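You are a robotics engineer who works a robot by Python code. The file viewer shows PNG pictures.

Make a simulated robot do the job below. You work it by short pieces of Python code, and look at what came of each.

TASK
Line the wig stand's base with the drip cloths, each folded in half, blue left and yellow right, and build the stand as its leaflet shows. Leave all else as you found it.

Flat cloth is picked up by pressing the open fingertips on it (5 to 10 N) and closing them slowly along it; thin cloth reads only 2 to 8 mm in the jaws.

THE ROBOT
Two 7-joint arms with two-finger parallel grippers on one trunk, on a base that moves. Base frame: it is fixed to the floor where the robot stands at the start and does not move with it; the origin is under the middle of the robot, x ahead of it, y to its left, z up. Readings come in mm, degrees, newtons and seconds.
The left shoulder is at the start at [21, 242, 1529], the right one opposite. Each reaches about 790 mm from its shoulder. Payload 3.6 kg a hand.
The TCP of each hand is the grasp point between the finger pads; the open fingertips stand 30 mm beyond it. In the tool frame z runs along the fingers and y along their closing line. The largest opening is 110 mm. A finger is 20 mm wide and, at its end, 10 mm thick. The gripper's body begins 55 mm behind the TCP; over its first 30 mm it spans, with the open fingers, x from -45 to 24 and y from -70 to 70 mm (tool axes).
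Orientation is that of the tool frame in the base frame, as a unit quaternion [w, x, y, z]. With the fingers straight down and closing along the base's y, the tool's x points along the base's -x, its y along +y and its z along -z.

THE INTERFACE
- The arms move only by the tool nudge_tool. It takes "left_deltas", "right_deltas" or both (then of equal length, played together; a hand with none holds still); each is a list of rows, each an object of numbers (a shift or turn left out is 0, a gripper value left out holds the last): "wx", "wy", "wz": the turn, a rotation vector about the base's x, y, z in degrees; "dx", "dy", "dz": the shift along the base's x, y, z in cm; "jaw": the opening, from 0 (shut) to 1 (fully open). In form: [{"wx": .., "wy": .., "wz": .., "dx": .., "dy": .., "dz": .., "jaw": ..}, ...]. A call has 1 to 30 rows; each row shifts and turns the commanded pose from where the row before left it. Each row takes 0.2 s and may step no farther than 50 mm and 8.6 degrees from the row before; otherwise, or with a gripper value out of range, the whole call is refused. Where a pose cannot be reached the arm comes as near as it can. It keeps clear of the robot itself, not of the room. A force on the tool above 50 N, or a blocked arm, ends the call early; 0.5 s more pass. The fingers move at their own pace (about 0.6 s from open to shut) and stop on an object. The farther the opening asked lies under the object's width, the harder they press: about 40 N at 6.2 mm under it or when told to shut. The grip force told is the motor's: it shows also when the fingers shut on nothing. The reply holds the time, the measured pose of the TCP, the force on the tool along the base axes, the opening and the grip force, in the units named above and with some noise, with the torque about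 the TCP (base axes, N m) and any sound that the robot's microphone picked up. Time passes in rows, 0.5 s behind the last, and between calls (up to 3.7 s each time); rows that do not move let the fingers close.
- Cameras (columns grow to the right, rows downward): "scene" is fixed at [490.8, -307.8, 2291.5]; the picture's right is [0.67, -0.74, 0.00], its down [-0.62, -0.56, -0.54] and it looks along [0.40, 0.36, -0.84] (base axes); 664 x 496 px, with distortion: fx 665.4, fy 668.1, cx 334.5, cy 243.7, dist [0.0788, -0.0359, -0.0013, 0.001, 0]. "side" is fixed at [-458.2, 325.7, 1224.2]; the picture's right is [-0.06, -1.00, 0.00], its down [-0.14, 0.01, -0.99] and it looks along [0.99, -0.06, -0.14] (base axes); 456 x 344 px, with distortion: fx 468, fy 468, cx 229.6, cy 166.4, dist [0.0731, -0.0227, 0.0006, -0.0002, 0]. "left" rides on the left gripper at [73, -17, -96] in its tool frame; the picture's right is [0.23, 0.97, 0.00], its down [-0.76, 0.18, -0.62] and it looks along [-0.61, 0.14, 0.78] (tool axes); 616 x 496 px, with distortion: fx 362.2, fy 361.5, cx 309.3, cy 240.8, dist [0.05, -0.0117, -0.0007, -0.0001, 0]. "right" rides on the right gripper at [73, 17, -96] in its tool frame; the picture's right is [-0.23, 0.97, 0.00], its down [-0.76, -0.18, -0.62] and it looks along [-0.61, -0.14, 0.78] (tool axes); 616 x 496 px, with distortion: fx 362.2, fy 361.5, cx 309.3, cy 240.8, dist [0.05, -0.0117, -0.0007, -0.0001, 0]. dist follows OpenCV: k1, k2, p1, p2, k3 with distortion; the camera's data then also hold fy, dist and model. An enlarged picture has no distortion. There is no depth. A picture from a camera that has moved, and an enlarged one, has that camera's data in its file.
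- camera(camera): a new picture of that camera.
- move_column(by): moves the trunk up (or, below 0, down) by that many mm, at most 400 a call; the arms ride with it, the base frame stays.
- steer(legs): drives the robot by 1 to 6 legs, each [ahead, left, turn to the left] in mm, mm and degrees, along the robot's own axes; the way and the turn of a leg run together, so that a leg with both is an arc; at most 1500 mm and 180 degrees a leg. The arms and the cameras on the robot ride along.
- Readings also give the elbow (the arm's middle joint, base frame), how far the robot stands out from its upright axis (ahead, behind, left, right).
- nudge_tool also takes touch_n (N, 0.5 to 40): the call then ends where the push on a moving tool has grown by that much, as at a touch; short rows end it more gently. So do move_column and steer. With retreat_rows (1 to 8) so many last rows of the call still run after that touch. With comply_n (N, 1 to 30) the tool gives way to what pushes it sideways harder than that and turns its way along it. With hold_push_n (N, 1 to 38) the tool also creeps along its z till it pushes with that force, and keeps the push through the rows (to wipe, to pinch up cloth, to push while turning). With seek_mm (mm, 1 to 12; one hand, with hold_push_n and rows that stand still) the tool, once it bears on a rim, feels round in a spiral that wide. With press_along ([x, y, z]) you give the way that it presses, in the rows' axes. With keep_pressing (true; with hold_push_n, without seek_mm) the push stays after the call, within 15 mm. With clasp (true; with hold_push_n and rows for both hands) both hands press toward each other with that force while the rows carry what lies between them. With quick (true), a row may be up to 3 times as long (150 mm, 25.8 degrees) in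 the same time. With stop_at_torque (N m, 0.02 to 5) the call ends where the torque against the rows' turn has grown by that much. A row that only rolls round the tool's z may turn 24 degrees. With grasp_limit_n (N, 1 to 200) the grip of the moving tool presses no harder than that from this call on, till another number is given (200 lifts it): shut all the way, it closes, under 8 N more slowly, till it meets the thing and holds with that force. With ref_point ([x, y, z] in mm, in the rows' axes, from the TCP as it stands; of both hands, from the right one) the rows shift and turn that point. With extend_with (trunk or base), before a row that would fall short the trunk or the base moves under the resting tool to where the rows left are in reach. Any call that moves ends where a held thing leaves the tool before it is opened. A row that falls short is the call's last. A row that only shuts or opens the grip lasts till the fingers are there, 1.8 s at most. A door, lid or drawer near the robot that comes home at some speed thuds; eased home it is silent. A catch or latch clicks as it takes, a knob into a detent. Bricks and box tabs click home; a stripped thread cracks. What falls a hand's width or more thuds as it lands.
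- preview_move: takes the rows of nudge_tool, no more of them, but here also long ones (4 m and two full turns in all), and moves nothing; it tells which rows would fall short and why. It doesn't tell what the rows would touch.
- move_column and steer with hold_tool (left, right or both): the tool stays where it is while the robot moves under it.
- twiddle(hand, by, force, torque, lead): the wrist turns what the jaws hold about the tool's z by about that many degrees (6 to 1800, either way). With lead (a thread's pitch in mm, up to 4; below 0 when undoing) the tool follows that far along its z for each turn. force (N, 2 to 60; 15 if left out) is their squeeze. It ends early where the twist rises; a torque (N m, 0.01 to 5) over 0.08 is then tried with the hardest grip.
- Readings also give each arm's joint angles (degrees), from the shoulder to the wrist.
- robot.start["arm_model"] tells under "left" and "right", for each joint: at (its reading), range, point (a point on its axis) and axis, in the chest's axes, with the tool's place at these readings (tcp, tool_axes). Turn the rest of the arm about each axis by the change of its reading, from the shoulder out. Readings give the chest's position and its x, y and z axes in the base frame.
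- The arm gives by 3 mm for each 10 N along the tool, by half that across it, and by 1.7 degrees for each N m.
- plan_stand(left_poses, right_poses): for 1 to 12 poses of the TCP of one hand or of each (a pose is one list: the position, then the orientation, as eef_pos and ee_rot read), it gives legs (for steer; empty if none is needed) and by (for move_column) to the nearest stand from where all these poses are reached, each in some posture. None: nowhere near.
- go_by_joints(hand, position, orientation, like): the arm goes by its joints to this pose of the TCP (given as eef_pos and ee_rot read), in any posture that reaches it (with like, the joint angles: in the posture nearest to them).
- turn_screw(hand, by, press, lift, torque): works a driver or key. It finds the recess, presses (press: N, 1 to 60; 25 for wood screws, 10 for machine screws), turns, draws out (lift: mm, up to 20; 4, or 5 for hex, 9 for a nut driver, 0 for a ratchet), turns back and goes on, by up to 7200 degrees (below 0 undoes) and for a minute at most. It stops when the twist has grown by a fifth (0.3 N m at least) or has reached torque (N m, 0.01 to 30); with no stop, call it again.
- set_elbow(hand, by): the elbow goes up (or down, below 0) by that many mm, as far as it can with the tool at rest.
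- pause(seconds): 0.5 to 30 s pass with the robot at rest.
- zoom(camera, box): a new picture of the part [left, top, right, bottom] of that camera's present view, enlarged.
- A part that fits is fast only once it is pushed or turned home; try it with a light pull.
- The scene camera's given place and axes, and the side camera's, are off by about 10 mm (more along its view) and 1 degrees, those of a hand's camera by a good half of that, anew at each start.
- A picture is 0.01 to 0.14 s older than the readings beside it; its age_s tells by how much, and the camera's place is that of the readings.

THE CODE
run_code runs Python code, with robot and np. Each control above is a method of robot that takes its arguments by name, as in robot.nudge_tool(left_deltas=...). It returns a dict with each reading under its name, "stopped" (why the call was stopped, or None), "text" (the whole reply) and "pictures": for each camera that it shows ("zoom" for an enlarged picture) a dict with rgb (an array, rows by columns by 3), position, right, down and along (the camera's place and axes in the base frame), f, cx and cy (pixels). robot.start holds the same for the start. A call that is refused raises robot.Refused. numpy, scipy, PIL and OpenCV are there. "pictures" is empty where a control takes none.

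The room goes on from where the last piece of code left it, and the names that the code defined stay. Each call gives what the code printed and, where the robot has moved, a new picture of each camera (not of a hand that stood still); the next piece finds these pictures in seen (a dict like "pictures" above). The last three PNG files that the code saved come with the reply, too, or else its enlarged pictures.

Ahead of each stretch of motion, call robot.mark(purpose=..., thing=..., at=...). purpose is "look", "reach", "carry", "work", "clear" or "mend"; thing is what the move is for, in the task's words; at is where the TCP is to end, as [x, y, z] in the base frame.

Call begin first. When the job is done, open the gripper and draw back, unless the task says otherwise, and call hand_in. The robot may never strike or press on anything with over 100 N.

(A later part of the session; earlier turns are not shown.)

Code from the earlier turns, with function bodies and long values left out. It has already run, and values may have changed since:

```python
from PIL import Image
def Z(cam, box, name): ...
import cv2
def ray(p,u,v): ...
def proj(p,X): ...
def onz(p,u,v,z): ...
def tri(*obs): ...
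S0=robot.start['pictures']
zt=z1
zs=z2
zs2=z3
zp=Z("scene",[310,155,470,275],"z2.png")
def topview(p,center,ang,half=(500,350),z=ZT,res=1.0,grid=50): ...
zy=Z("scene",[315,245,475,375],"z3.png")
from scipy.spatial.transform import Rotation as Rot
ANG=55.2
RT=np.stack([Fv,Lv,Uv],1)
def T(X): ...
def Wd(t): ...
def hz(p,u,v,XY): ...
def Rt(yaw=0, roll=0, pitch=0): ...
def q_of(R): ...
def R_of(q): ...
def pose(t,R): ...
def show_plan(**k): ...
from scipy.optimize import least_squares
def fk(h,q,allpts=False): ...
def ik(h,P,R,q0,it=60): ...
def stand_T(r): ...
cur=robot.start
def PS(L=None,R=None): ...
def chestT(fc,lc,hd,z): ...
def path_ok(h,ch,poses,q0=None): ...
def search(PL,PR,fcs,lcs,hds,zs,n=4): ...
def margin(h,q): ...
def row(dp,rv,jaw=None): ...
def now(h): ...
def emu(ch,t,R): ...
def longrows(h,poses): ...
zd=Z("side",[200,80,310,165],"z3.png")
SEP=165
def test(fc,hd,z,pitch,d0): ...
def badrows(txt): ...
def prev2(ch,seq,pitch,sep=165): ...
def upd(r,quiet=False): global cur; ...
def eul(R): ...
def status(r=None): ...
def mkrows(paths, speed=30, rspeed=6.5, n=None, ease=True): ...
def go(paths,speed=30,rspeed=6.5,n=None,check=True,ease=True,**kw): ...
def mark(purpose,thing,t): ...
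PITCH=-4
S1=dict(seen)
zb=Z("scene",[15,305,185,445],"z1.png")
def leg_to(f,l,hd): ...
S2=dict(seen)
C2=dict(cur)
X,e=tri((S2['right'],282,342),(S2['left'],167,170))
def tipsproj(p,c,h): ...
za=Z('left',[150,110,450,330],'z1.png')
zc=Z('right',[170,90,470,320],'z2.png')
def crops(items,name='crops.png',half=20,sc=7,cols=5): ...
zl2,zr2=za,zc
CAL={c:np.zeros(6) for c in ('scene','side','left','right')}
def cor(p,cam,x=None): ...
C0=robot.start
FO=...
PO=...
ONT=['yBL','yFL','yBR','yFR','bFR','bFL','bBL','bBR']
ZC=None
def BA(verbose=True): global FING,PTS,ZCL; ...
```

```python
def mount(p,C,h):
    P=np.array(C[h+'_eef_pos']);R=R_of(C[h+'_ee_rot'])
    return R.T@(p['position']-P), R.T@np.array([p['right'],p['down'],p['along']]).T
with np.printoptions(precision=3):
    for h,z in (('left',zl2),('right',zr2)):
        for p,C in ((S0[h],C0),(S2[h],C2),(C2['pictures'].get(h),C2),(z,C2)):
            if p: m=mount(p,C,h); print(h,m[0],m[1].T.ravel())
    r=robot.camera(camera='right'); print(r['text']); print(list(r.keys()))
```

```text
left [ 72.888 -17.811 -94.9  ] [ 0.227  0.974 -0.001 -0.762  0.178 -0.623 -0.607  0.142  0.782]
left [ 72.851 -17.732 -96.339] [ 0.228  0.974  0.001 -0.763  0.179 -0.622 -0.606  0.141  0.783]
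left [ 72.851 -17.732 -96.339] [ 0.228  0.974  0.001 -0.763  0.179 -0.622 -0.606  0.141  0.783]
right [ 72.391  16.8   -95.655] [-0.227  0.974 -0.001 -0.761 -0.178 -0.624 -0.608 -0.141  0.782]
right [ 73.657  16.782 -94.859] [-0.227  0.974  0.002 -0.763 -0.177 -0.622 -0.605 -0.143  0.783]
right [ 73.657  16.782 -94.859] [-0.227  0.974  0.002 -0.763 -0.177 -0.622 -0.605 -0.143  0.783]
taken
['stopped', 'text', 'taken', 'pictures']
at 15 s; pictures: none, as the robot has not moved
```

```python
def nominal(h):
    s=1 if h=='left' else -1
    al=np.array([-0.6065,0.1418*s,0.7824]); al/=np.linalg.norm(al); rt=np.array([0.2275*s,0.9738,0]); rt-=al*(rt@al); rt/=np.linalg.norm(rt)
    return np.array([72.9,-17.1*s,-95.7]),rt,np.cross(al,rt),al
def toolpic(p,h):
    q=dict(p); q['position'],q['right'],q['down'],q['along']=nominal(h); return q
FO=[(c,toolpic(p,h),{h+'_eef_pos':[0,0,0],h+'_ee_rot':[1,0,0,0],h+'_width':(110 if C is C0 else C[h+'_width'])},h,s,xs,u,v) if c==h else (c,p,C,h,s,xs,u,v) for c,p,C,h,s,xs,u,v in FO]
BA()
```

```text
fing right [ 0.  -0.4]; fing right [-0.1  0.2]; fing right [ 0.1 -0.3]; fing right [ 0.  -0.6]; fing left [ 0.1 -0.5]; fing left [ 0.1 -0.5]; fing left [ 0.4 -0.1]; fing left [ 0.4 -0.6]; fing right [ 0.1 -0. ]; fing right [0.2 0.8]; fing right [-0.5  0.5]; fing left [0.2 0.4]; fing left [-1.   0.3]; fing left [-0.3  1.1]; fing side [-0.5 -0.1]; fing side [0.6 0.1]; 
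 yBL [ 127.  -260.1  850.2] right [-0.2 -0.3] left [-0.1  0. ] scene [-0.1 -0. ] 
 yFL [-116.5 -243.7  850.3] right [-0.2 -0.1] scene [0.2 0.2] side [-0.7  0.1] 
 yBR [ 112.5 -509.5  850.2] right [ 0.3 -0.4] scene [ 0.  -0.1] side [ 0.2 -0.2] 
 yFR [-129.5 -492.6  850.2] scene [-0.  0.] 
 pin [ 17.3 -26.5 910.4] right [-0.1  0.6] scene [0.  0.4] side [-0.2  0.1] 
 bFR [-119.7  199.8  850.1] left [-0.8 -1.1] scene [ 0.2 -0.1] side [-0.1 -0.1] left [0.9 0.8] 
 bFL [-121.2  450.   850. ] scene [-0.4 -0.3] side [ 0.4 -0.1] 
 bBL [119.7 448.8 850.3] scene [0.3 0.2] side [-0.3  0.2] 
 bBR [123.1 200.1 850.2] scene [ 0. -0.] 
 short [ 172.5 -318.3  947.8] scene [0. 0.] side [-0.1 -0. ] 
 long [ 107.2 -544.9 1010.3] scene [-0. -0.] side [0.1 0. ] 
 head [ 291.9 -336.2 1008.4] scene [-0.2 -0.2] side [0.4 0.2] 
 {'scene': [-2.11, -2.14, -5.97, 0.55, 0.96, -0.2], 'side': [6.14, -2.67, -6.15, -0.53, -0.15, -0.2], 'left': [1.53, 2.01, 0.53, 0.0, 0.06, 0.49], 'right': [-3.53, -1.14, 19.06, 0.45, 0.71, -0.35]} [850.2   9.5   0.8  30. ] 15.221927613020082
at 15 s; pictures: none, as the robot has not moved
```

```python
def outline(p,cam,col,z):
    hsv=cv2.cvtColor(cv2.GaussianBlur(p['rgb'],(3,3),0),cv2.COLOR_RGB2HSV)
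    m=((hsv[...,0]>19)&(hsv[...,0]<35)&(hsv[...,1]>90)) if col=='y' else ((hsv[...,0]>100)&(hsv[...,0]<116)&(hsv[...,1]>65)&(hsv[...,2]>90))
    cs,_=cv2.findContours(m.astype(np.uint8),cv2.RETR_EXTERNAL,cv2.CHAIN_APPROX_NONE); c=max(cs,key=cv2.contourArea)[:,0]
    q=cor(p,cam); return np.array([T(onz(q,u,v,z)) for u,v in c[::2]])
for nm,z,col in (('yellow',zy,'y'),('blue',zb,'b')):
    o=outline(z,'scene',col,ZCL); print(nm,o.min(0),o.max(0))
    for f in range(-105,106,30):
        s=o[abs(o[:,0]-f)<1.5][:,1]; print(f,round(s.min(),1),round(s.max(),1),'mid',round((s.min()+s.max())/2,1),'w',round(np.ptp(s),1))
q=cor(zt,'scene')
print('tray rim',[T(onz(q,u,v,ZCL+16)) for u,v in [(51,122),(520,32),(600,362),(92,468)]])
def two(f,l,z,yaw=0,roll=0,w=None,far='left',sep=None,pitch=None):
    sep=sep or SEP; d=np.array([np.cos(np.radians(yaw)),np.sin(np.radians(yaw)),0])*sep/2
    R=Rt(yaw=yaw,roll=roll,pitch=PITCH if pitch is None else pitch); tip=(R[:,2]*30)@RT
    c=np.array([f,l,z],float)-tip      # f,l,z give the point midway between the two hands' fingertips
    return {far:(c+d,R,w),('right' if far=='left' else 'left'):(c-d,R,w)}
def seq2(*ws): return {h:[w[h] for w in ws] for h in ('left','right')}
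print(robot.preview_move(**mkrows(seq2(two(-2,-372,930,-3.5),two(-2,-372,845,-3.5))))['text'])
```

```text
yellow [-129.9 -509.8  850.2] [ 128.2 -243.5  850.2]
-105 -493.6 -244.8 mid -369.2 w 248.8
-75 -496.7 -247.8 mid -372.3 w 248.9
-45 -502.0 -249.3 mid -375.6 w 252.7
-15 -506.9 -251.1 mid -379.0 w 255.8
15 -509.8 -254.5 mid -382.2 w 255.3
45 -508.9 -258.9 mid -383.9 w 250.0
75 -508.2 -261.1 mid -384.7 w 247.1
105 -508.8 -260.9 mid -384.8 w 247.8
blue [-121.9  193.7  850.2] [129.4 449.5 850.2]
-105 200.6 447.7 mid 324.2 w 247.0
-75 201.0 447.1 mid 324.0 w 246.1
-45 198.8 447.6 mid 323.2 w 248.9
-15 195.6 448.2 mid 321.9 w 252.7
15 194.1 446.4 mid 320.2 w 252.3
45 195.3 444.5 mid 319.9 w 249.1
75 198.1 444.4 mid 321.2 w 246.4
105 200.2 447.6 mid 323.9 w 247.4
tray rim [array([157.7, 153. , 866.2]), array([ 155.8, -209.2,  866.2]), array([-125.5, -205.6,  866.2]), array([-121.3,  152.3,  866.2])]
left hand would fall short: row 7, 8, 9, 10, 11 (row 7: the arm is stretched; short by 4.0 mm and 0.0 degrees; the last pose is in reach with the trunk moved by -150.0 mm; with extend_with the robot looks for a place from which the rows are in reach)
at 15 s; pictures: scene, side
```

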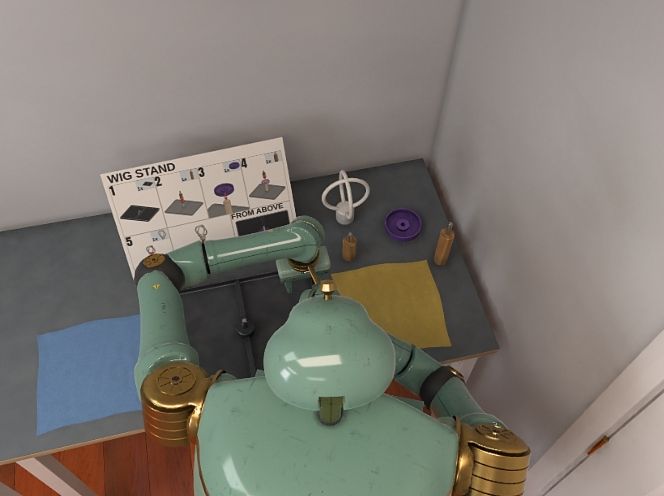

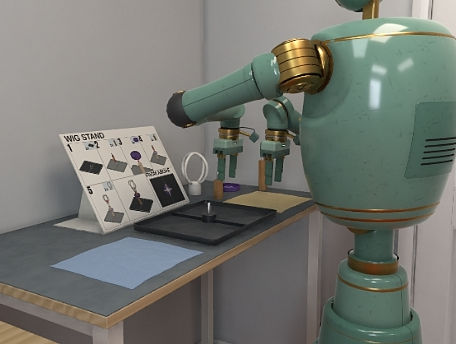

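```python
mark('reach','yellow drip cloth',[-84,-372,930])
upd(robot.steer(legs=[leg_to(-430,-168,-25)]),True)
upd(robot.move_column(by=-25),True)
go(seq2(two(-2,-378,900,-3.9)),speed=32)
print(robot.preview_move(**mkrows(seq2(two(-2,-378,840,-3.9),two(5,-370,980,-3),two(17,-250,980,0))))['text'])
```

```text
left T [  77.3 -382.3  931.4] rpy [-0.  -3.5 -4. ] F [ 0.2 -0.5 -0.3] w 55.8 g 0.1
right T [ -85.5 -372.   930.2] rpy [ 0.3 -3.7 -3.6] F [-0.7  1.  -0.7] w 55.2 g 0.1
base [-427.2 -173.2] -25.0 chest [-399.4 -182.8 1263.6] t 19.4
  > left joints allow a turn about the tool's z of: [270.0, -70.0]
  > right joints allow a turn about the tool's z of: [30.0, -340.0]
every row is in reach
at 19 s; pictures: scene, right, left, side
```

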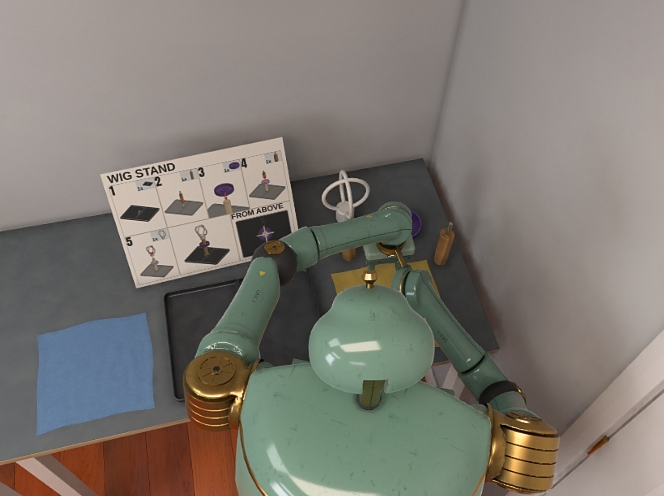

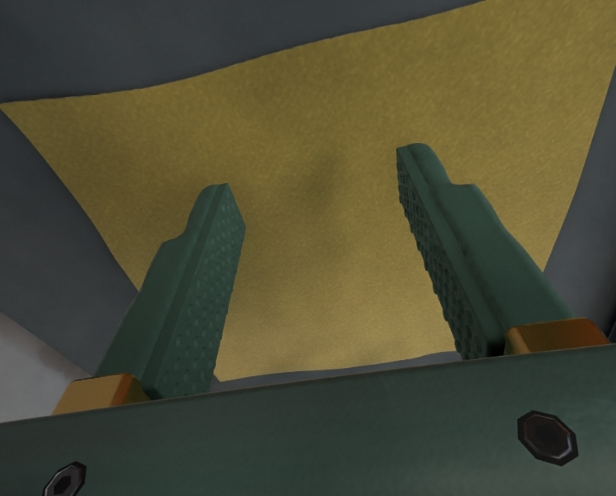

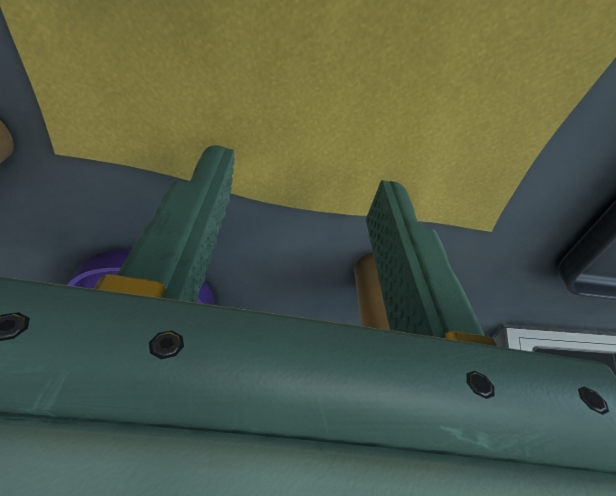

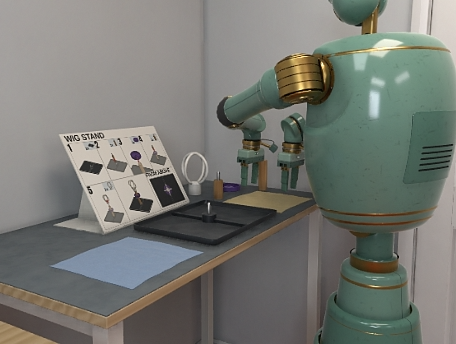

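```python
S3=dict(seen)
PO['yBL'].append(('left',S3['left'],492,231.5)); PO['yBR']+= [('left',S3['left'],54,154),('right',S3['right'],219,381)]; PO['yFR'].append(('right',S3['right'],-2,103))
BA()
for c in ('left','right'):
    o=outline(S3[c],c,'y',ZCL)
    for f in range(-105,106,30):
        s=o[abs(o[:,0]-f)<1.5][:,1]
        if len(s): print(c,f,round(s.min(),1),round(s.max(),1),'mid',round((s.min()+s.max())/2,1),'w',round(np.ptp(s),1))
```

```text
fing right [-0.1 -0.5]; fing right [-0.2  0.2]; fing right [ 0.2 -0.2]; fing right [-0.1 -0.5]; fing left [ 0.2 -0.4]; fing left [ 0.3 -0.5]; fing left [ 0.4 -0.1]; fing left [ 0.4 -0.6]; fing right [ 0.2 -0.1]; fing right [0.3 0.8]; fing right [-0.3  0.5]; fing left [0.1 0.5]; fing left [-1.1  0.3]; fing left [-0.3  1. ]; fing side [-0.7 -0.1]; fing side [0.7 0.1]; 
 yBL [ 125.9 -259.4  851.6] right [-0.6  0. ] left [ 0.8 -0.2] scene [0. 0.] left [-0.4  0.1] 
 yFL [-116.7 -243.1  851.6] right [-0.4  0. ] scene [0.  0.3] side [-0.6  0.1] 
 yBR [ 112.5 -507.5  851.5] right [0.1 0.5] scene [-0.2 -0.1] side [ 0.2 -0.2] left [-1.1  0.1] right [ 1.6 -1.5] 
 yFR [-128.7 -492.7  851.6] scene [ 0.3 -0.1] right [ 0.3 -0.3] 
 pin [ 16.7 -26.4 911.1] right [-0.   0.7] scene [0.1 0.4] side [-0.1  0.1] 
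 bFR [-120.8  199.3  851.4] left [-0.7 -1.2] scene [ 0.1 -0.1] side [ 0.1 -0.1] left [1.  1.1] 
 bFL [-123.   449.   851.4] scene [-0.5 -0.4] side [ 0.5 -0.1] 
 bBL [116.9 448.1 851.6] scene [0.4 0.2] side [-0.3  0.1] 
 bBR [121.1 200.  851.5] scene [ 0. -0.] 
 short [ 172.1 -317.2  948.6] scene [0.  0.1] side [-0.1 -0. ] 
 long [ 107.7 -543.5 1011. ] scene [-0. -0.] side [0. 0.] 
 head [ 291.2 -334.7 1009. ] scene [-0.2 -0.2] side [0.4 0.2] 
 {'scene': [-1.94, -5.08, -3.89, 0.44, 0.92, -0.34], 'side': [7.69, -2.21, -0.85, -0.5, -0.22, -0.26], 'left': [2.08, 1.9, 0.53, -0.04, -0.14, 0.46], 'right': [-3.92, -1.25, 19.17, 0.41, 0.87, -0.36]} [851.5   9.6   0.7  30. ] 18.63700089437177
left 15 -327.0 -265.4 mid -296.2 w 61.5
left 45 -506.2 -259.7 mid -382.9 w 246.5
left 75 -505.5 -262.7 mid -384.1 w 242.9
left 105 -506.0 -262.5 mid -384.2 w 243.5
right -105 -493.9 -276.9 mid -385.4 w 217.0
right -75 -496.7 -249.2 mid -372.9 w 247.5
right -45 -502.1 -250.0 mid -376.1 w 252.1
right -15 -506.8 -251.3 mid -379.0 w 255.4
right 15 -455.3 -254.4 mid -354.9 w 200.8
right 45 -473.7 -258.3 mid -366.0 w 215.4
right 75 -492.5 -320.8 mid -406.7 w 171.7
right 105 -508.6 -314.8 mid -411.7 w 193.8
at 19 s; pictures: none, as the robot has not moved
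```

```python
mark('reach','yellow drip cloth',[-86,-372,881])
go(seq2(two(-1,-378,843,-3.9)),speed=5,ease=False,touch_n=4)
```

```text
STOPPED: stopped in row 12 (left hand): the force on the tool changed by as much as was asked; the commanded pose now lies on the row's line, as far along as the tool got
left T [  79.5 -384.4  882.1] rpy [-0.2 -4.1 -3.9] F [-0.   0.2  1.2] w 55.8 g 0.1
right T [ -85.8 -372.   880.6] rpy [ 0.1 -4.3 -4.1] F [ 1.1  0.  -0.2] w 55.2 g 0.0
base [-427.2 -173.2] -25.0 chest [-399.7 -182.7 1263.9] t 22.2
  > left joints allow a turn about the tool's z of: [270.0, -70.0]
  > right joints allow a turn about the tool's z of: [40.0, -340.0]
  > stopped in row 12 (left hand): the force on the tool changed by as much as was asked; the commanded pose now lies on the row's line, as far along as the tool got
at 22 s; pictures: scene, right, left, side
```

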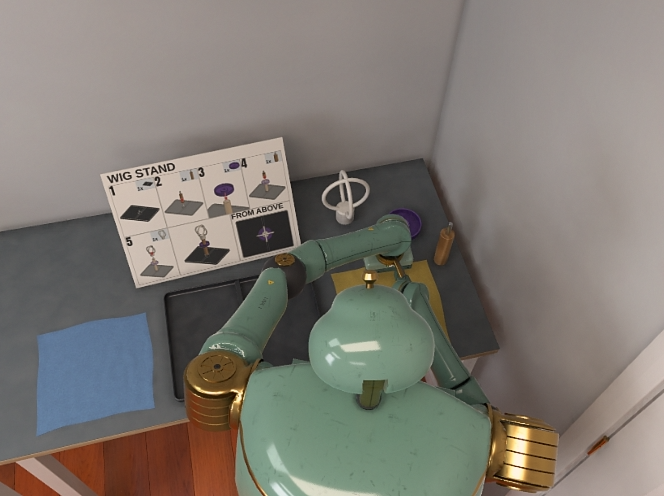

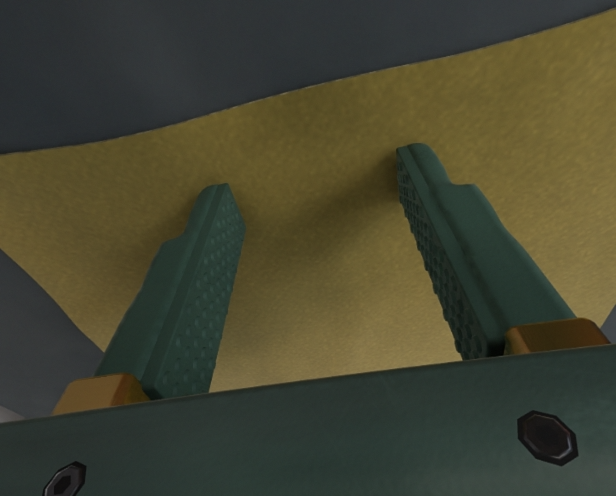

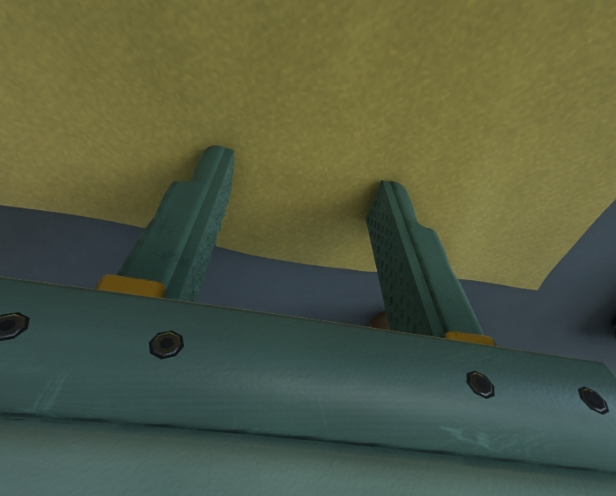

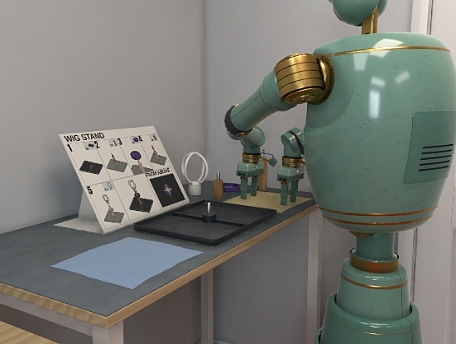

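```python
ZC=851
def pinchrows(w0): 
    return [dict(dx=0.0)]*5+[dict(jaw=float(w/110)) for w in np.linspace(w0,0,14)[1:]]+[dict(jaw=0.0)]*2
mark('work','yellow drip cloth',[-86,-372,881])
r=upd(robot.nudge_tool(left_deltas=pinchrows(56),right_deltas=pinchrows(56),hold_push_n=7))
```

```text
STOPPED: stopped in row 15 (right hand): the held thing left the tool; the commanded pose is now the measured one
left T [  80.1 -385.3  882.8] rpy [-0.3 -4.  -3.9] F [ 0.2 -1.   1.1] w 11.2 g 0.1
right T [ -84.3 -371.4  882.2] rpy [-0.2 -4.3 -4.2] F [-1.4  0.4  0.8] w 13.8 g 0.1
base [-427.2 -173.2] -25.0 chest [-399.6 -182.6 1263.8] t 27.7
  > left joints allow a turn about the tool's z of: [270.0, -70.0]
  > right joints allow a turn about the tool's z of: [40.0, -340.0]
  > stopped in row 15 (right hand): the held thing left the tool; the commanded pose is now the measured one
at 28 s; pictures: scene, right, left, side
```

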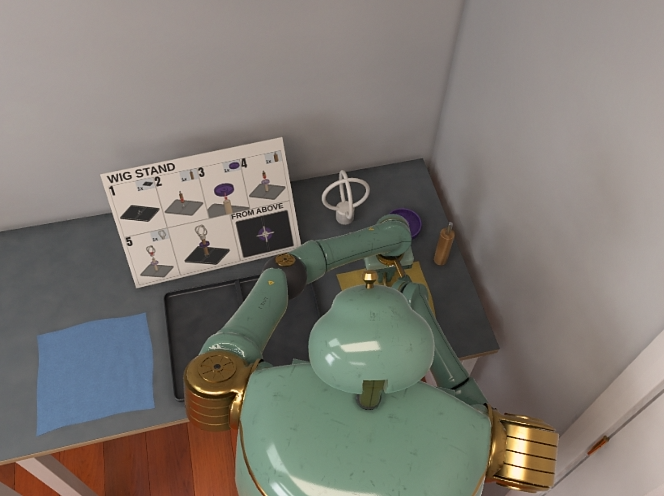

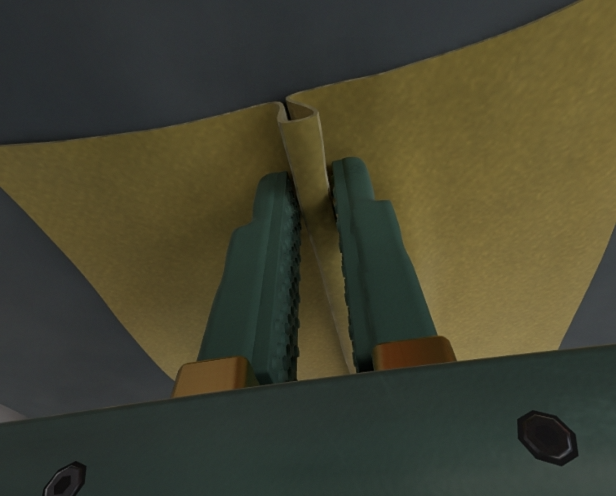

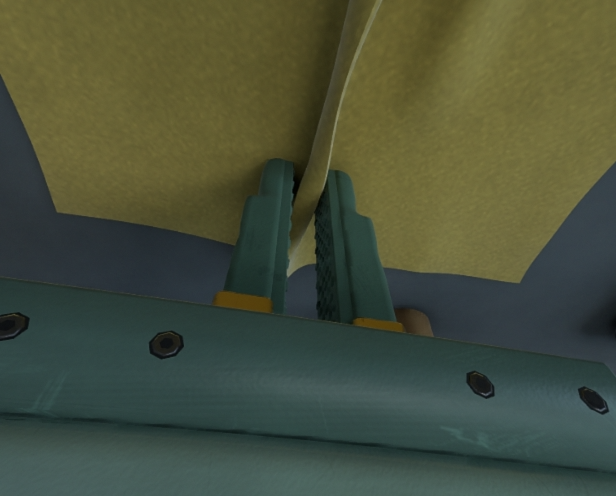

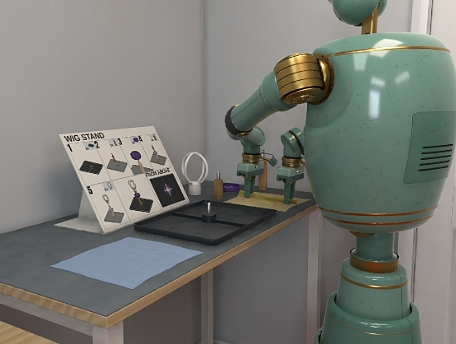

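```python
rows=[dict(jaw=0.06),dict(jaw=0.0),dict(jaw=0.0)]
r=upd(robot.nudge_tool(left_deltas=rows,right_deltas=rows))
```

```text
left T [  80.2 -385.4  882.8] rpy [-0.2 -4.  -3.9] F [-1.   1.   1.8] w 6.5 g 8.5
right T [ -84.1 -371.8  882.1] rpy [-0.2 -4.3 -4.2] F [-0.2  0.7  1.2] w 7.5 g 16.5
base [-427.2 -173.2] -25.0 chest [-399.6 -182.6 1264. ] t 33.5
  > left joints allow a turn about the tool's z of: [270.0, -70.0]
  > right joints allow a turn about the tool's z of: [40.0, -340.0]
at 34 s; pictures: scene, right, left, side
```

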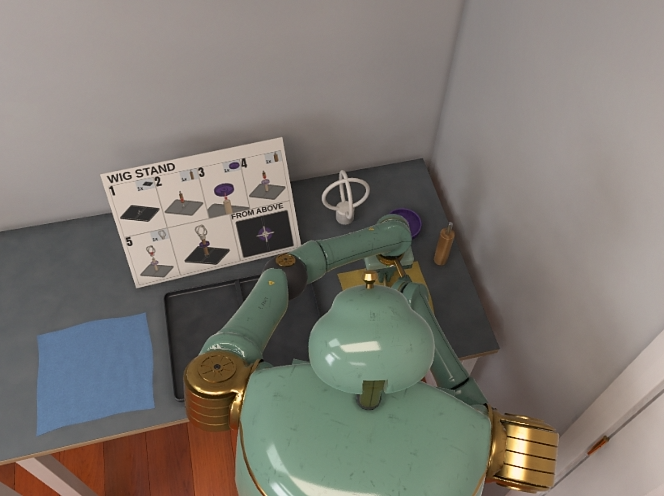

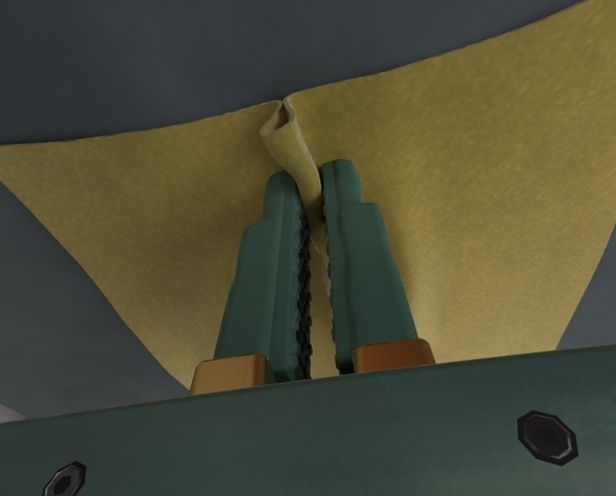

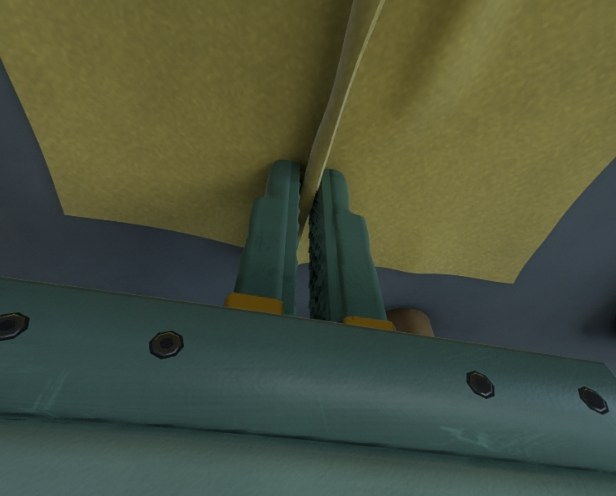

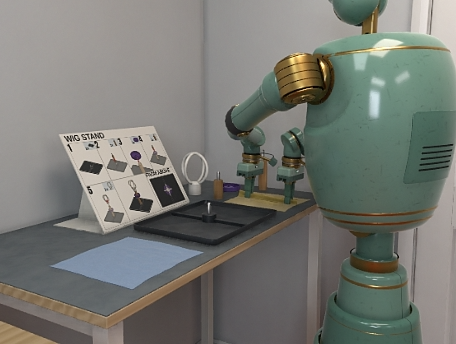

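```python
mark('carry','yellow drip cloth',[-82,-360,1008])
go(seq2(two(0,-378,900,-3.9),two(3,-362,978,-1)),speed=16)
zq=Z('side',[200,110,330,225],'z1.png')
```

```text
left T [  83.8 -363.8 1005.9] rpy [-0.4 -4.3 -1.2] F [ 0.4  0.  -0.3] w 6.4 g 7.3
right T [ -81.2 -359.8 1008.2] rpy [ 0.  -4.1 -1.1] F [ 0.3 -0.2  0.1] w 7.5 g 16.4
base [-427.2 -173.2] -25.0 chest [-399.4 -182.8 1263.9] t 35.9
  > left joints allow a turn about the tool's z of: [290.0, -60.0]
  > right joints allow a turn about the tool's z of: [10.0, -330.0]
at 36 s; pictures: scene, right, left, side, z1.png
```

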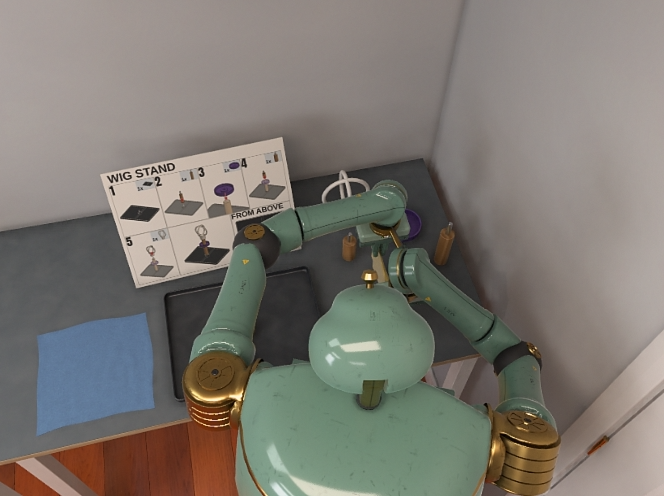

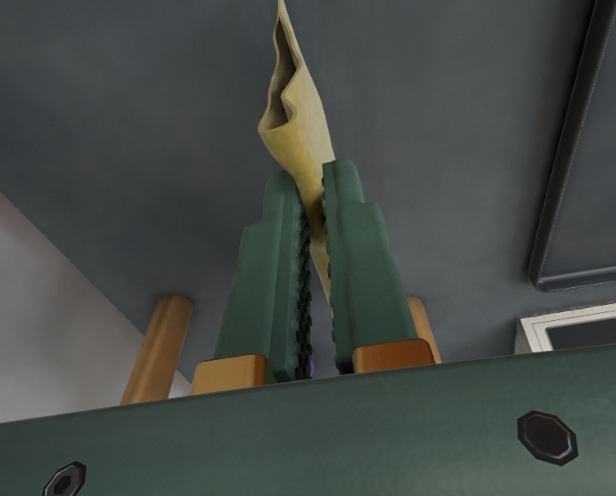

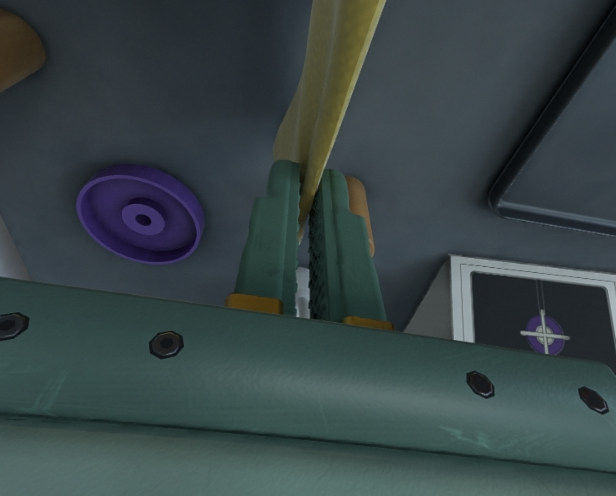

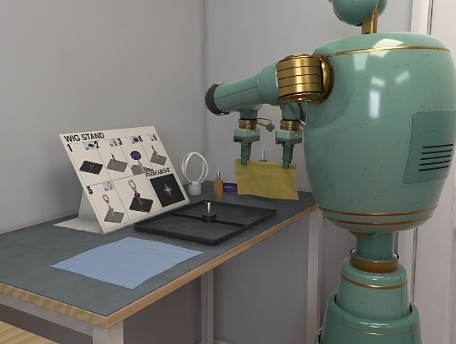

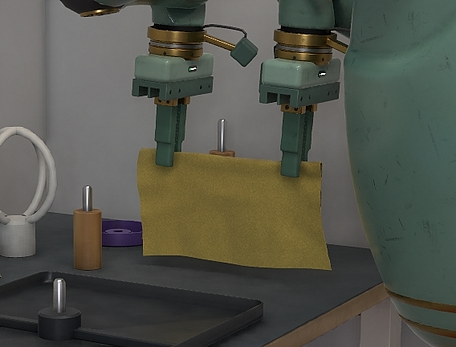

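```python
S4=dict(seen)
def onl(p,u,v,l):
    o,d=ray(p,u,v); o=T(o); d=d@RT; return o+d*(l-o[1])/d[1]
q=cor(zq,'side')
print([onl(q,u,v,-361) for u,v in [(144,255),(240,264),(331,269),(139,149),(322,163),(165,166),(290,177)]])
print('rim',[T(onz(cor(S4['right'],'right'),u,v,868)) for u,v in [(596,0),(612,0),(536,280),(545,291),(612,283)]],[T(onz(cor(S4['left'],'left'),u,v,868)) for u,v in [(613,18),(489,198),(502,218),(612,236)]])
print([onl(cor(zs,'side'),u,v,152) for u,v in [(130,213),(130,231)]])
def chest_at(df=0,dl=0):
    return T(cur['chest position'])+[df,dl,0], RT.T@np.array(cur['chest axes']).T
def prev_at(ch,paths):
    return robot.preview_move(**{h+'_deltas':longrows(h,[emu(ch,w[0],w[1]) for w in ws]) for h,ws in paths.items()})['text']
LAYY=[two(12,-200,972),two(12,-175,945,roll=-4),two(12,-140,915,roll=-12),two(12,-108,888,roll=-20),two(12,-84,868,roll=-26)]
for dl in (140,170,200): print(dl,prev_at(chest_at(8,dl),seq2(*LAYY,two(12,-62,885,roll=-26),two(12,-55,950,roll=-15))))
```

```text
[array([ 117.3, -361. ,  862.3]), array([ -13. , -361. ,  866.7]), array([-127.3, -361. ,  874.6]), array([ 125.3, -361. ,  991.9]), array([-113. , -361. ,  994.2]), array([  89. , -361. ,  974.2]), array([ -74.3, -361. ,  975. ])]
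rim [array([ -80. , -214.4,  868. ]), array([ -77.9, -206.8,  868. ]), array([ 137.2, -205.3,  868. ]), array([ 155.6, -194.8,  868. ]), array([ 158.6, -139.8,  868. ])] [array([  20.1, -213.4,  868. ]), array([ 139.4, -214. ,  868. ]), array([ 155.2, -194. ,  868. ]), array([154.7, -98.9, 868. ])]
[array([ 12.3, 152. , 868.1]), array([ 12.6, 152. , 850.3])]
140 right hand would fall short: row 5, 6 (row 5: the arm would meet the robot's body; short by 7.0 mm and 1.0 degrees; another posture of the arm reaches the last pose; with extend_with the robot looks for a place from which the rows are in reach)
170 every row is in reach
200 every row is in reach
at 38 s; pictures: scene, side
```

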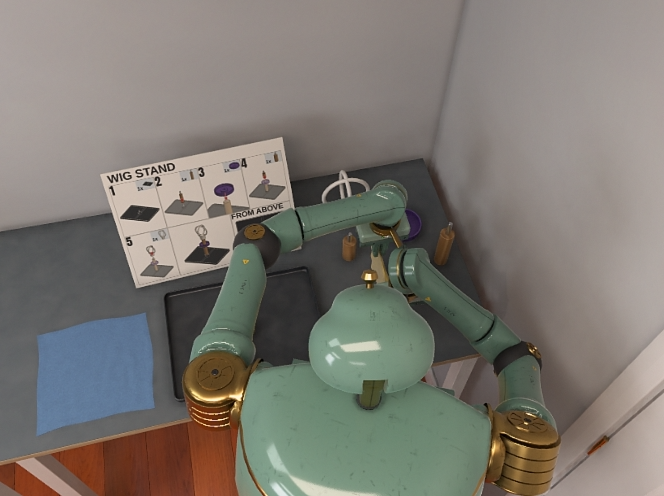

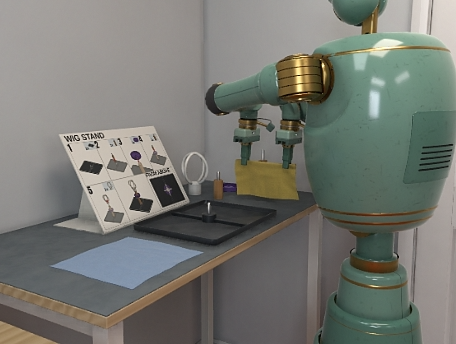

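```python
mark('carry','yellow drip cloth',[-68,-190,1018])
upd(robot.nudge_tool(**mkrows(seq2(two(4,-360,989,0)),speed=12)),True)
x,y,h=cur['robot x, y, heading']; b=T([x,y,0])
upd(robot.steer(legs=[leg_to(b[0]+10,b[1]+168,-25)]))
zq=Z('side',[170,110,300,245],'z1.png')
```

```text
left T [  94.9 -185.3 1018.6] rpy [ 0.5 -4.   0.3] F [ 0.5 -0.   1.1] w 6.4 g 8.5
right T [ -69.2 -185.6 1018.4] rpy [ 0.2 -4.1  0.2] F [ 1.1 -0.3  0.6] w 7.5 g 16.0
base [-416.9    4.1] -24.5 chest [-387.3   -8.8 1262.7] t 41.2
at 42 s; pictures: scene, right, left, side, z1.png
```

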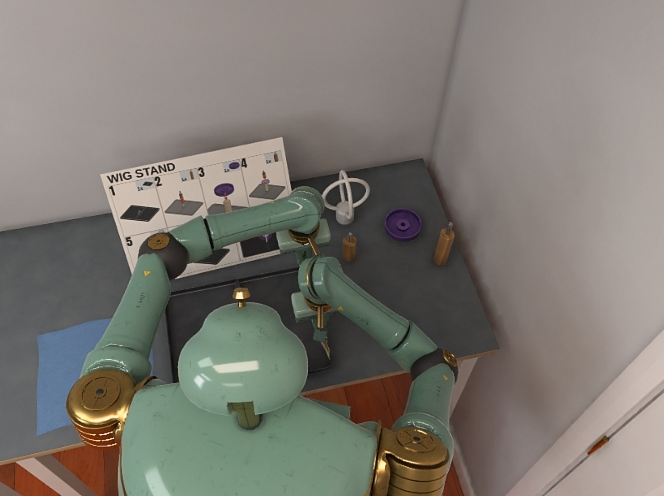

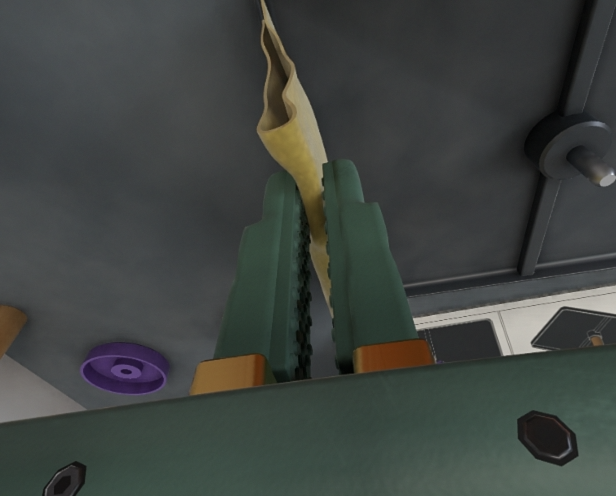

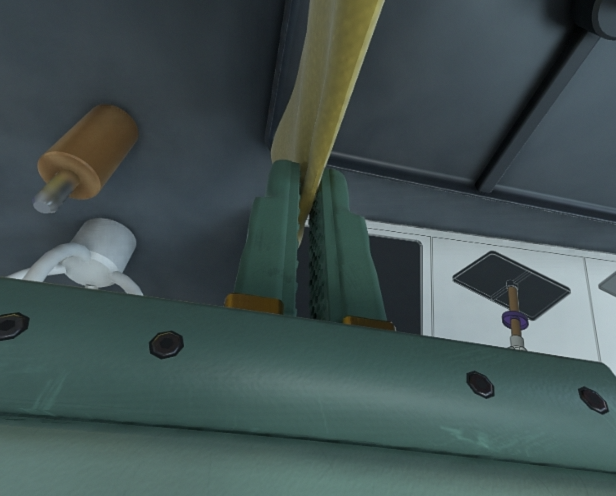

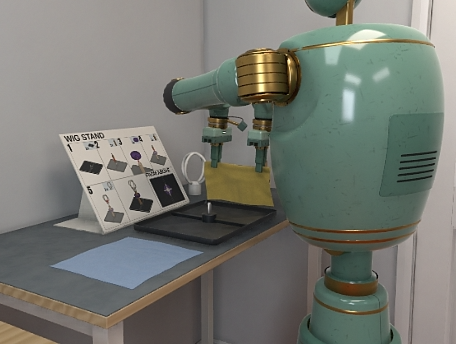

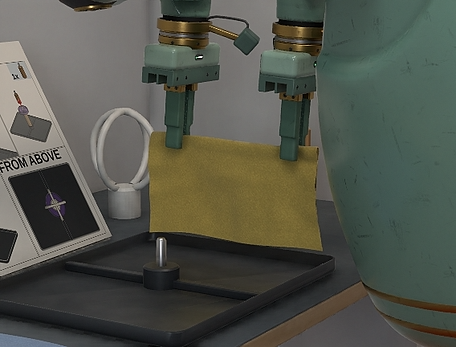

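```python
S5=dict(seen)
print(T(onz(cor(S5['right'],'right'),606,180,911)),T(onz(cor(S5['left'],'left'),485,191,862)),T(onz(cor(S5['right'],'right'),528,274,862)),T(onz(cor(S5['left'],'left'),44,206,948)))
mark('carry','yellow drip cloth',[-67,-72,896])
go(seq2(two(17,-186,964),two(17,-163,944,roll=-4),two(17,-133,916,roll=-12),two(17,-105,889,roll=-20),two(17,-85,869,roll=-27)),speed=11,rspeed=3)
zq=Z('side',[150,140,290,250],'z1.png')
```

```text
[ 16.7 -26.1 911. ] [153.2 -26.5 862. ] [156.5 -22.5 862. ] [ 170.2 -317.6  948. ]
left T [ 97.3 -72.8 896.3] rpy [-27.   -3.8  -0.1] F [0.3 0.4 0.6] w 6.4 g 7.6
right T [-68.1 -72.4 894.4] rpy [-27.   -3.8  -0. ] F [ 0.3 -0.1 -0.2] w 7.1 g 15.6
base [-417.     3.7] -24.5 chest [-388.4  -10.2 1263.8] t 46.6
  > left joints allow a turn about the tool's z of: [270.0, -80.0]
  > right joints allow a turn about the tool's z of: [10.0, -360.0]
at 47 s; pictures: scene, right, left, side, z1.png
```

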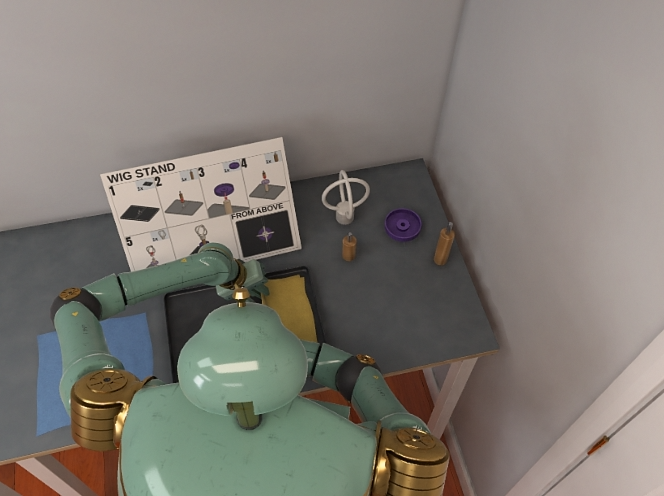

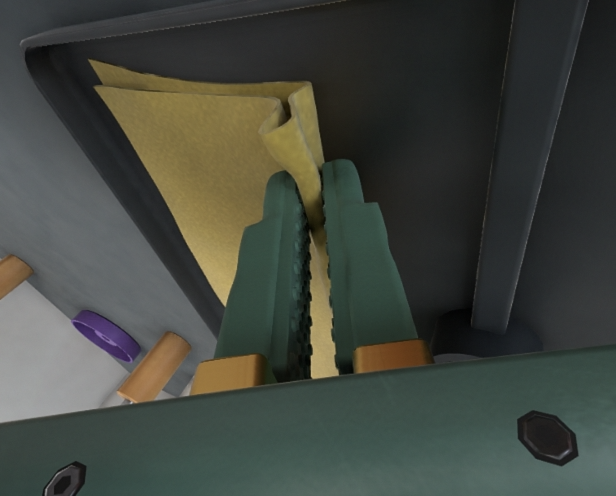

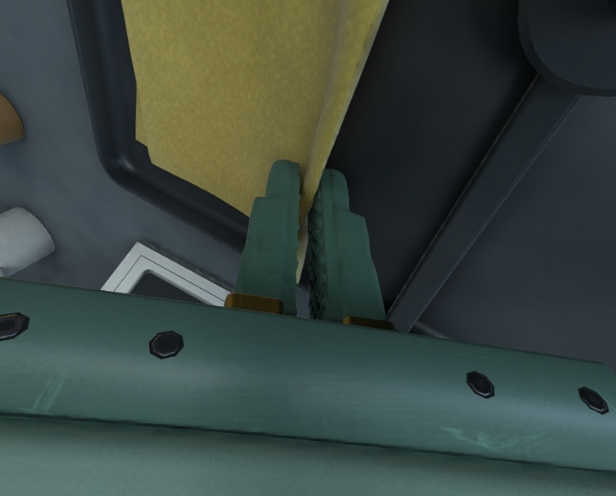

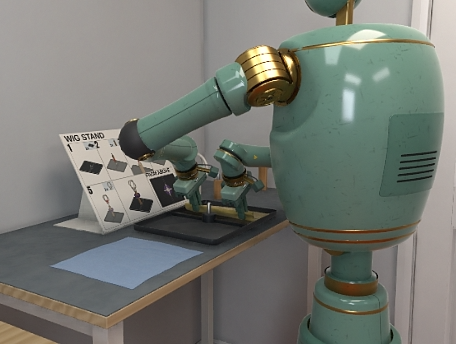

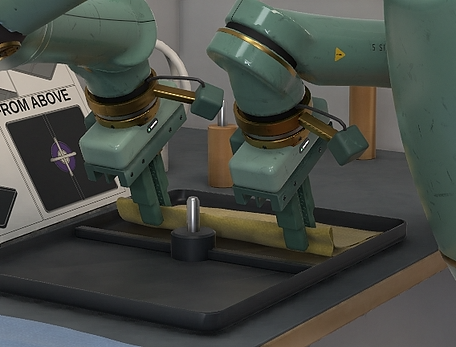

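```python
S6=dict(seen)
print([T(onz(cor(S6['right'],'right'),u,v,856)) for u,v in [(88,59),(94,87),(160,192),(224,308),(310,82)]],[T(onz(cor(S6['right'],'right'),u,v,868)) for u,v in [(27,62),(60,44),(300,6),(200,315)]])
print([T(onz(cor(S6['left'],'left'),u,v,856)) for u,v in [(121,0),(136,139),(151,163),(248,216)]],[T(onz(cor(S6['left'],'left'),u,v,868)) for u,v in [(70,0),(100,160),(130,190),(238,252)]])
```

```text
[array([-111.3, -185.6,  856. ]), array([-100.4, -192.6,  856. ]), array([ -45.1, -191.2,  856. ]), array([  60.5, -197.5,  856. ]), array([-98.4, -87.2, 856. ])] [array([-115.3, -204.9,  868. ]), array([-119.9, -177.5,  868. ]), array([-120.5,  -78.8,  868. ]), array([  57.8, -209.7,  868. ])]
[array([  66.7, -191.9,  856. ]), array([ 130.5, -193.1,  856. ]), array([ 141. , -183.9,  856. ]), array([ 142. , -119.6,  856. ])] [array([  70.5, -206.4,  868. ]), array([ 145.6, -207.9,  868. ]), array([ 155.4, -188.3,  868. ]), array([ 156.8, -115.7,  868. ])]
at 47 s; pictures: none, as the robot has not moved
```

```python
mark('clear','yellow drip cloth',[-67,-45,985])
ws=[two(17,-73,870,roll=-29),two(17,-71,872,roll=-29),two(17,-60,886,roll=-27),two(17,-54,915,roll=-20),two(17,-52,960,roll=-8)]
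print(robot.preview_move(**mkrows(seq2(*ws)))['text'])
def explicit(ws,jaws):
    out={}
    for h in ('left','right'):
        rr=longrows(h,[(Wd(w[h][0]),w[h][1]) for w in ws])
        for r_,j in zip(rr,jaws):
            if j is not None: r_['jaw']=j/110
        out[h+'_deltas']=rr
    return out
REL=[(-79,869,-28,None),(-74,870,-29,None),(-73,871,-29,14),(-72,872,-29,22),(-70,875,-29,26),(-66,880,-28,26),(-61,887,-27,26),(-57,898,-24,26),(-54,915,-20,30),(-52,940,-13,42),(-52,960,-8,56)]
rows=explicit([two(17,l,z,roll=ro) for l,z,ro,j in REL],[j for *_,j in REL])
t=robot.preview_move(**rows)['text']; print(t)
if 'every row' in t: upd(robot.nudge_tool(**rows))
zq=Z('side',[150,140,290,250],'z1.png')
```

```text
every row is in reach
every row is in reach
left T [ 97.  -46.6 990.1] rpy [-8.1 -4.4 -0.2] F [0.5 0.1 0. ] w 56.2 g 0.0
right T [-68.8 -47.6 989.9] rpy [-8.2 -4.1 -0. ] F [ 0.2 -0.3  0.2] w 55.8 g 0.0
base [-417.     3.7] -24.5 chest [-388.3  -10.1 1263.7] t 49.3
  > left joints allow a turn about the tool's z of: [290.0, -60.0]
  > right joints allow a turn about the tool's z of: [0.0, -350.0]
at 49 s; pictures: scene, right, left, side, z1.png
```

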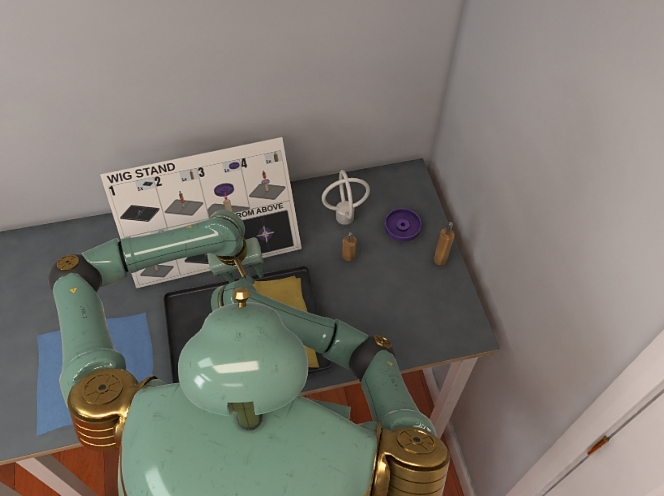

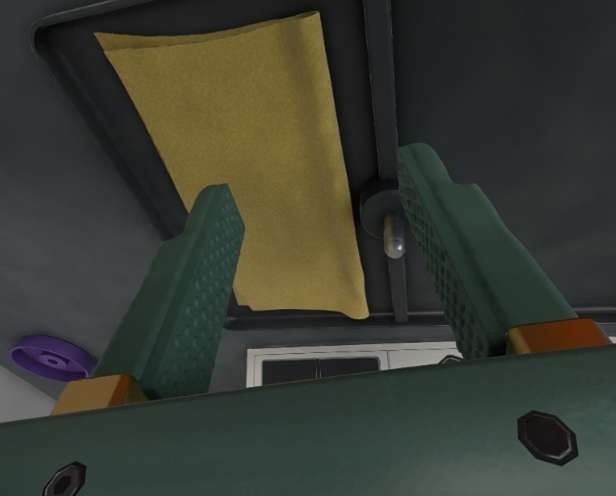

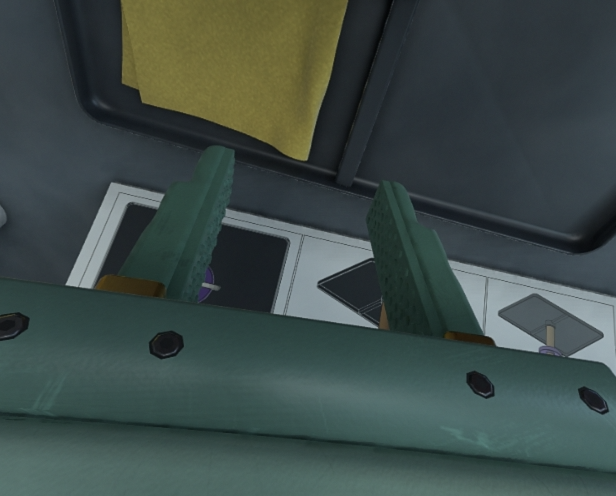

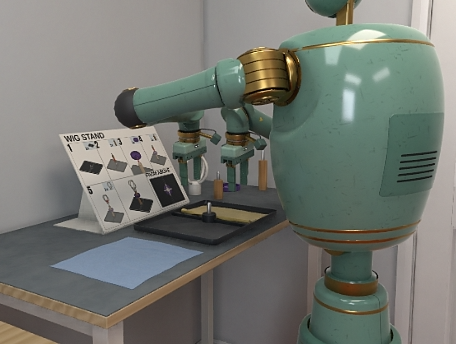

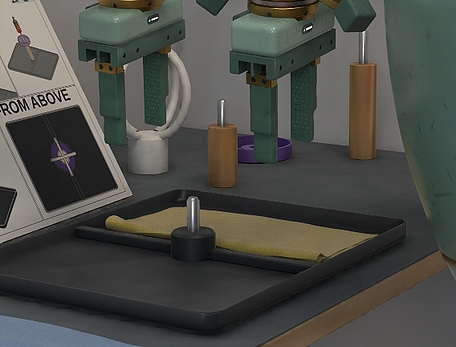

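```python
S7=dict(seen)
def base_frame():
    x,y,h=cur['robot x, y, heading']; return T([x,y,0]),Rot.from_euler('z',h-ANG,degrees=True).as_matrix()
def chest_for(f,l,hd,dz=0):
    b,Rb=base_frame(); c,Rc=chest_at(); Rn=Rot.from_euler('z',hd,degrees=True).as_matrix()
    return np.array([f,l,dz])+Rn@Rb.T@(c-b), Rn@Rb.T@Rc
def twoB(*a,**k): return two(*a,far='right',**k)
def swap_path(bf,bl):
    Rn=Rot.from_euler('z',25,degrees=True).as_matrix(); b=np.array([bf,bl,0])
    m0={'left':(b+Rn@[480,160,990],Rt(yaw=38,pitch=-3),None),'right':(b+Rn@[375,-20,990],Rt(yaw=36,pitch=-3),None)}
    m1={'left':(b+Rn@[435,110,975],Rt(yaw=18,pitch=-4),None),'right':(b+Rn@[480,-85,975],Rt(yaw=16,pitch=-4),None)}
    return [m0,m1,twoB(2,322,900,-0.5)]
ch=chest_for(-424,118,25)
print(prev_at(ch,seq2(*swap_path(-424,118),twoB(2,322,845),twoB(5,305,988))))
ch=chest_for(-415,-58,25)
print(prev_at(ch,seq2(*swap_path(-415,-58)[:2],twoB(17,132,988),twoB(17,80,916,roll=12),twoB(17,20,869,roll=29),twoB(17,5,890,roll=27),twoB(17,0,960,roll=8))))
```

```text
right hand would fall short: row 3, 4, 5 (row 3: the arm would meet the robot's body; short by 12.0 mm and 2.0 degrees; another posture of the arm reaches the last pose; with extend_with the robot looks for a place from which the rows are in reach)
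left hand would fall short: row 5, 6, 7 (row 5: the arm would meet the other arm; short by 34.0 mm and 7.0 degrees; the last pose is in reach with the trunk moved by -200.0 mm; with extend_with the robot looks for a place from which the rows are in reach)
at 49 s; pictures: scene, side
```

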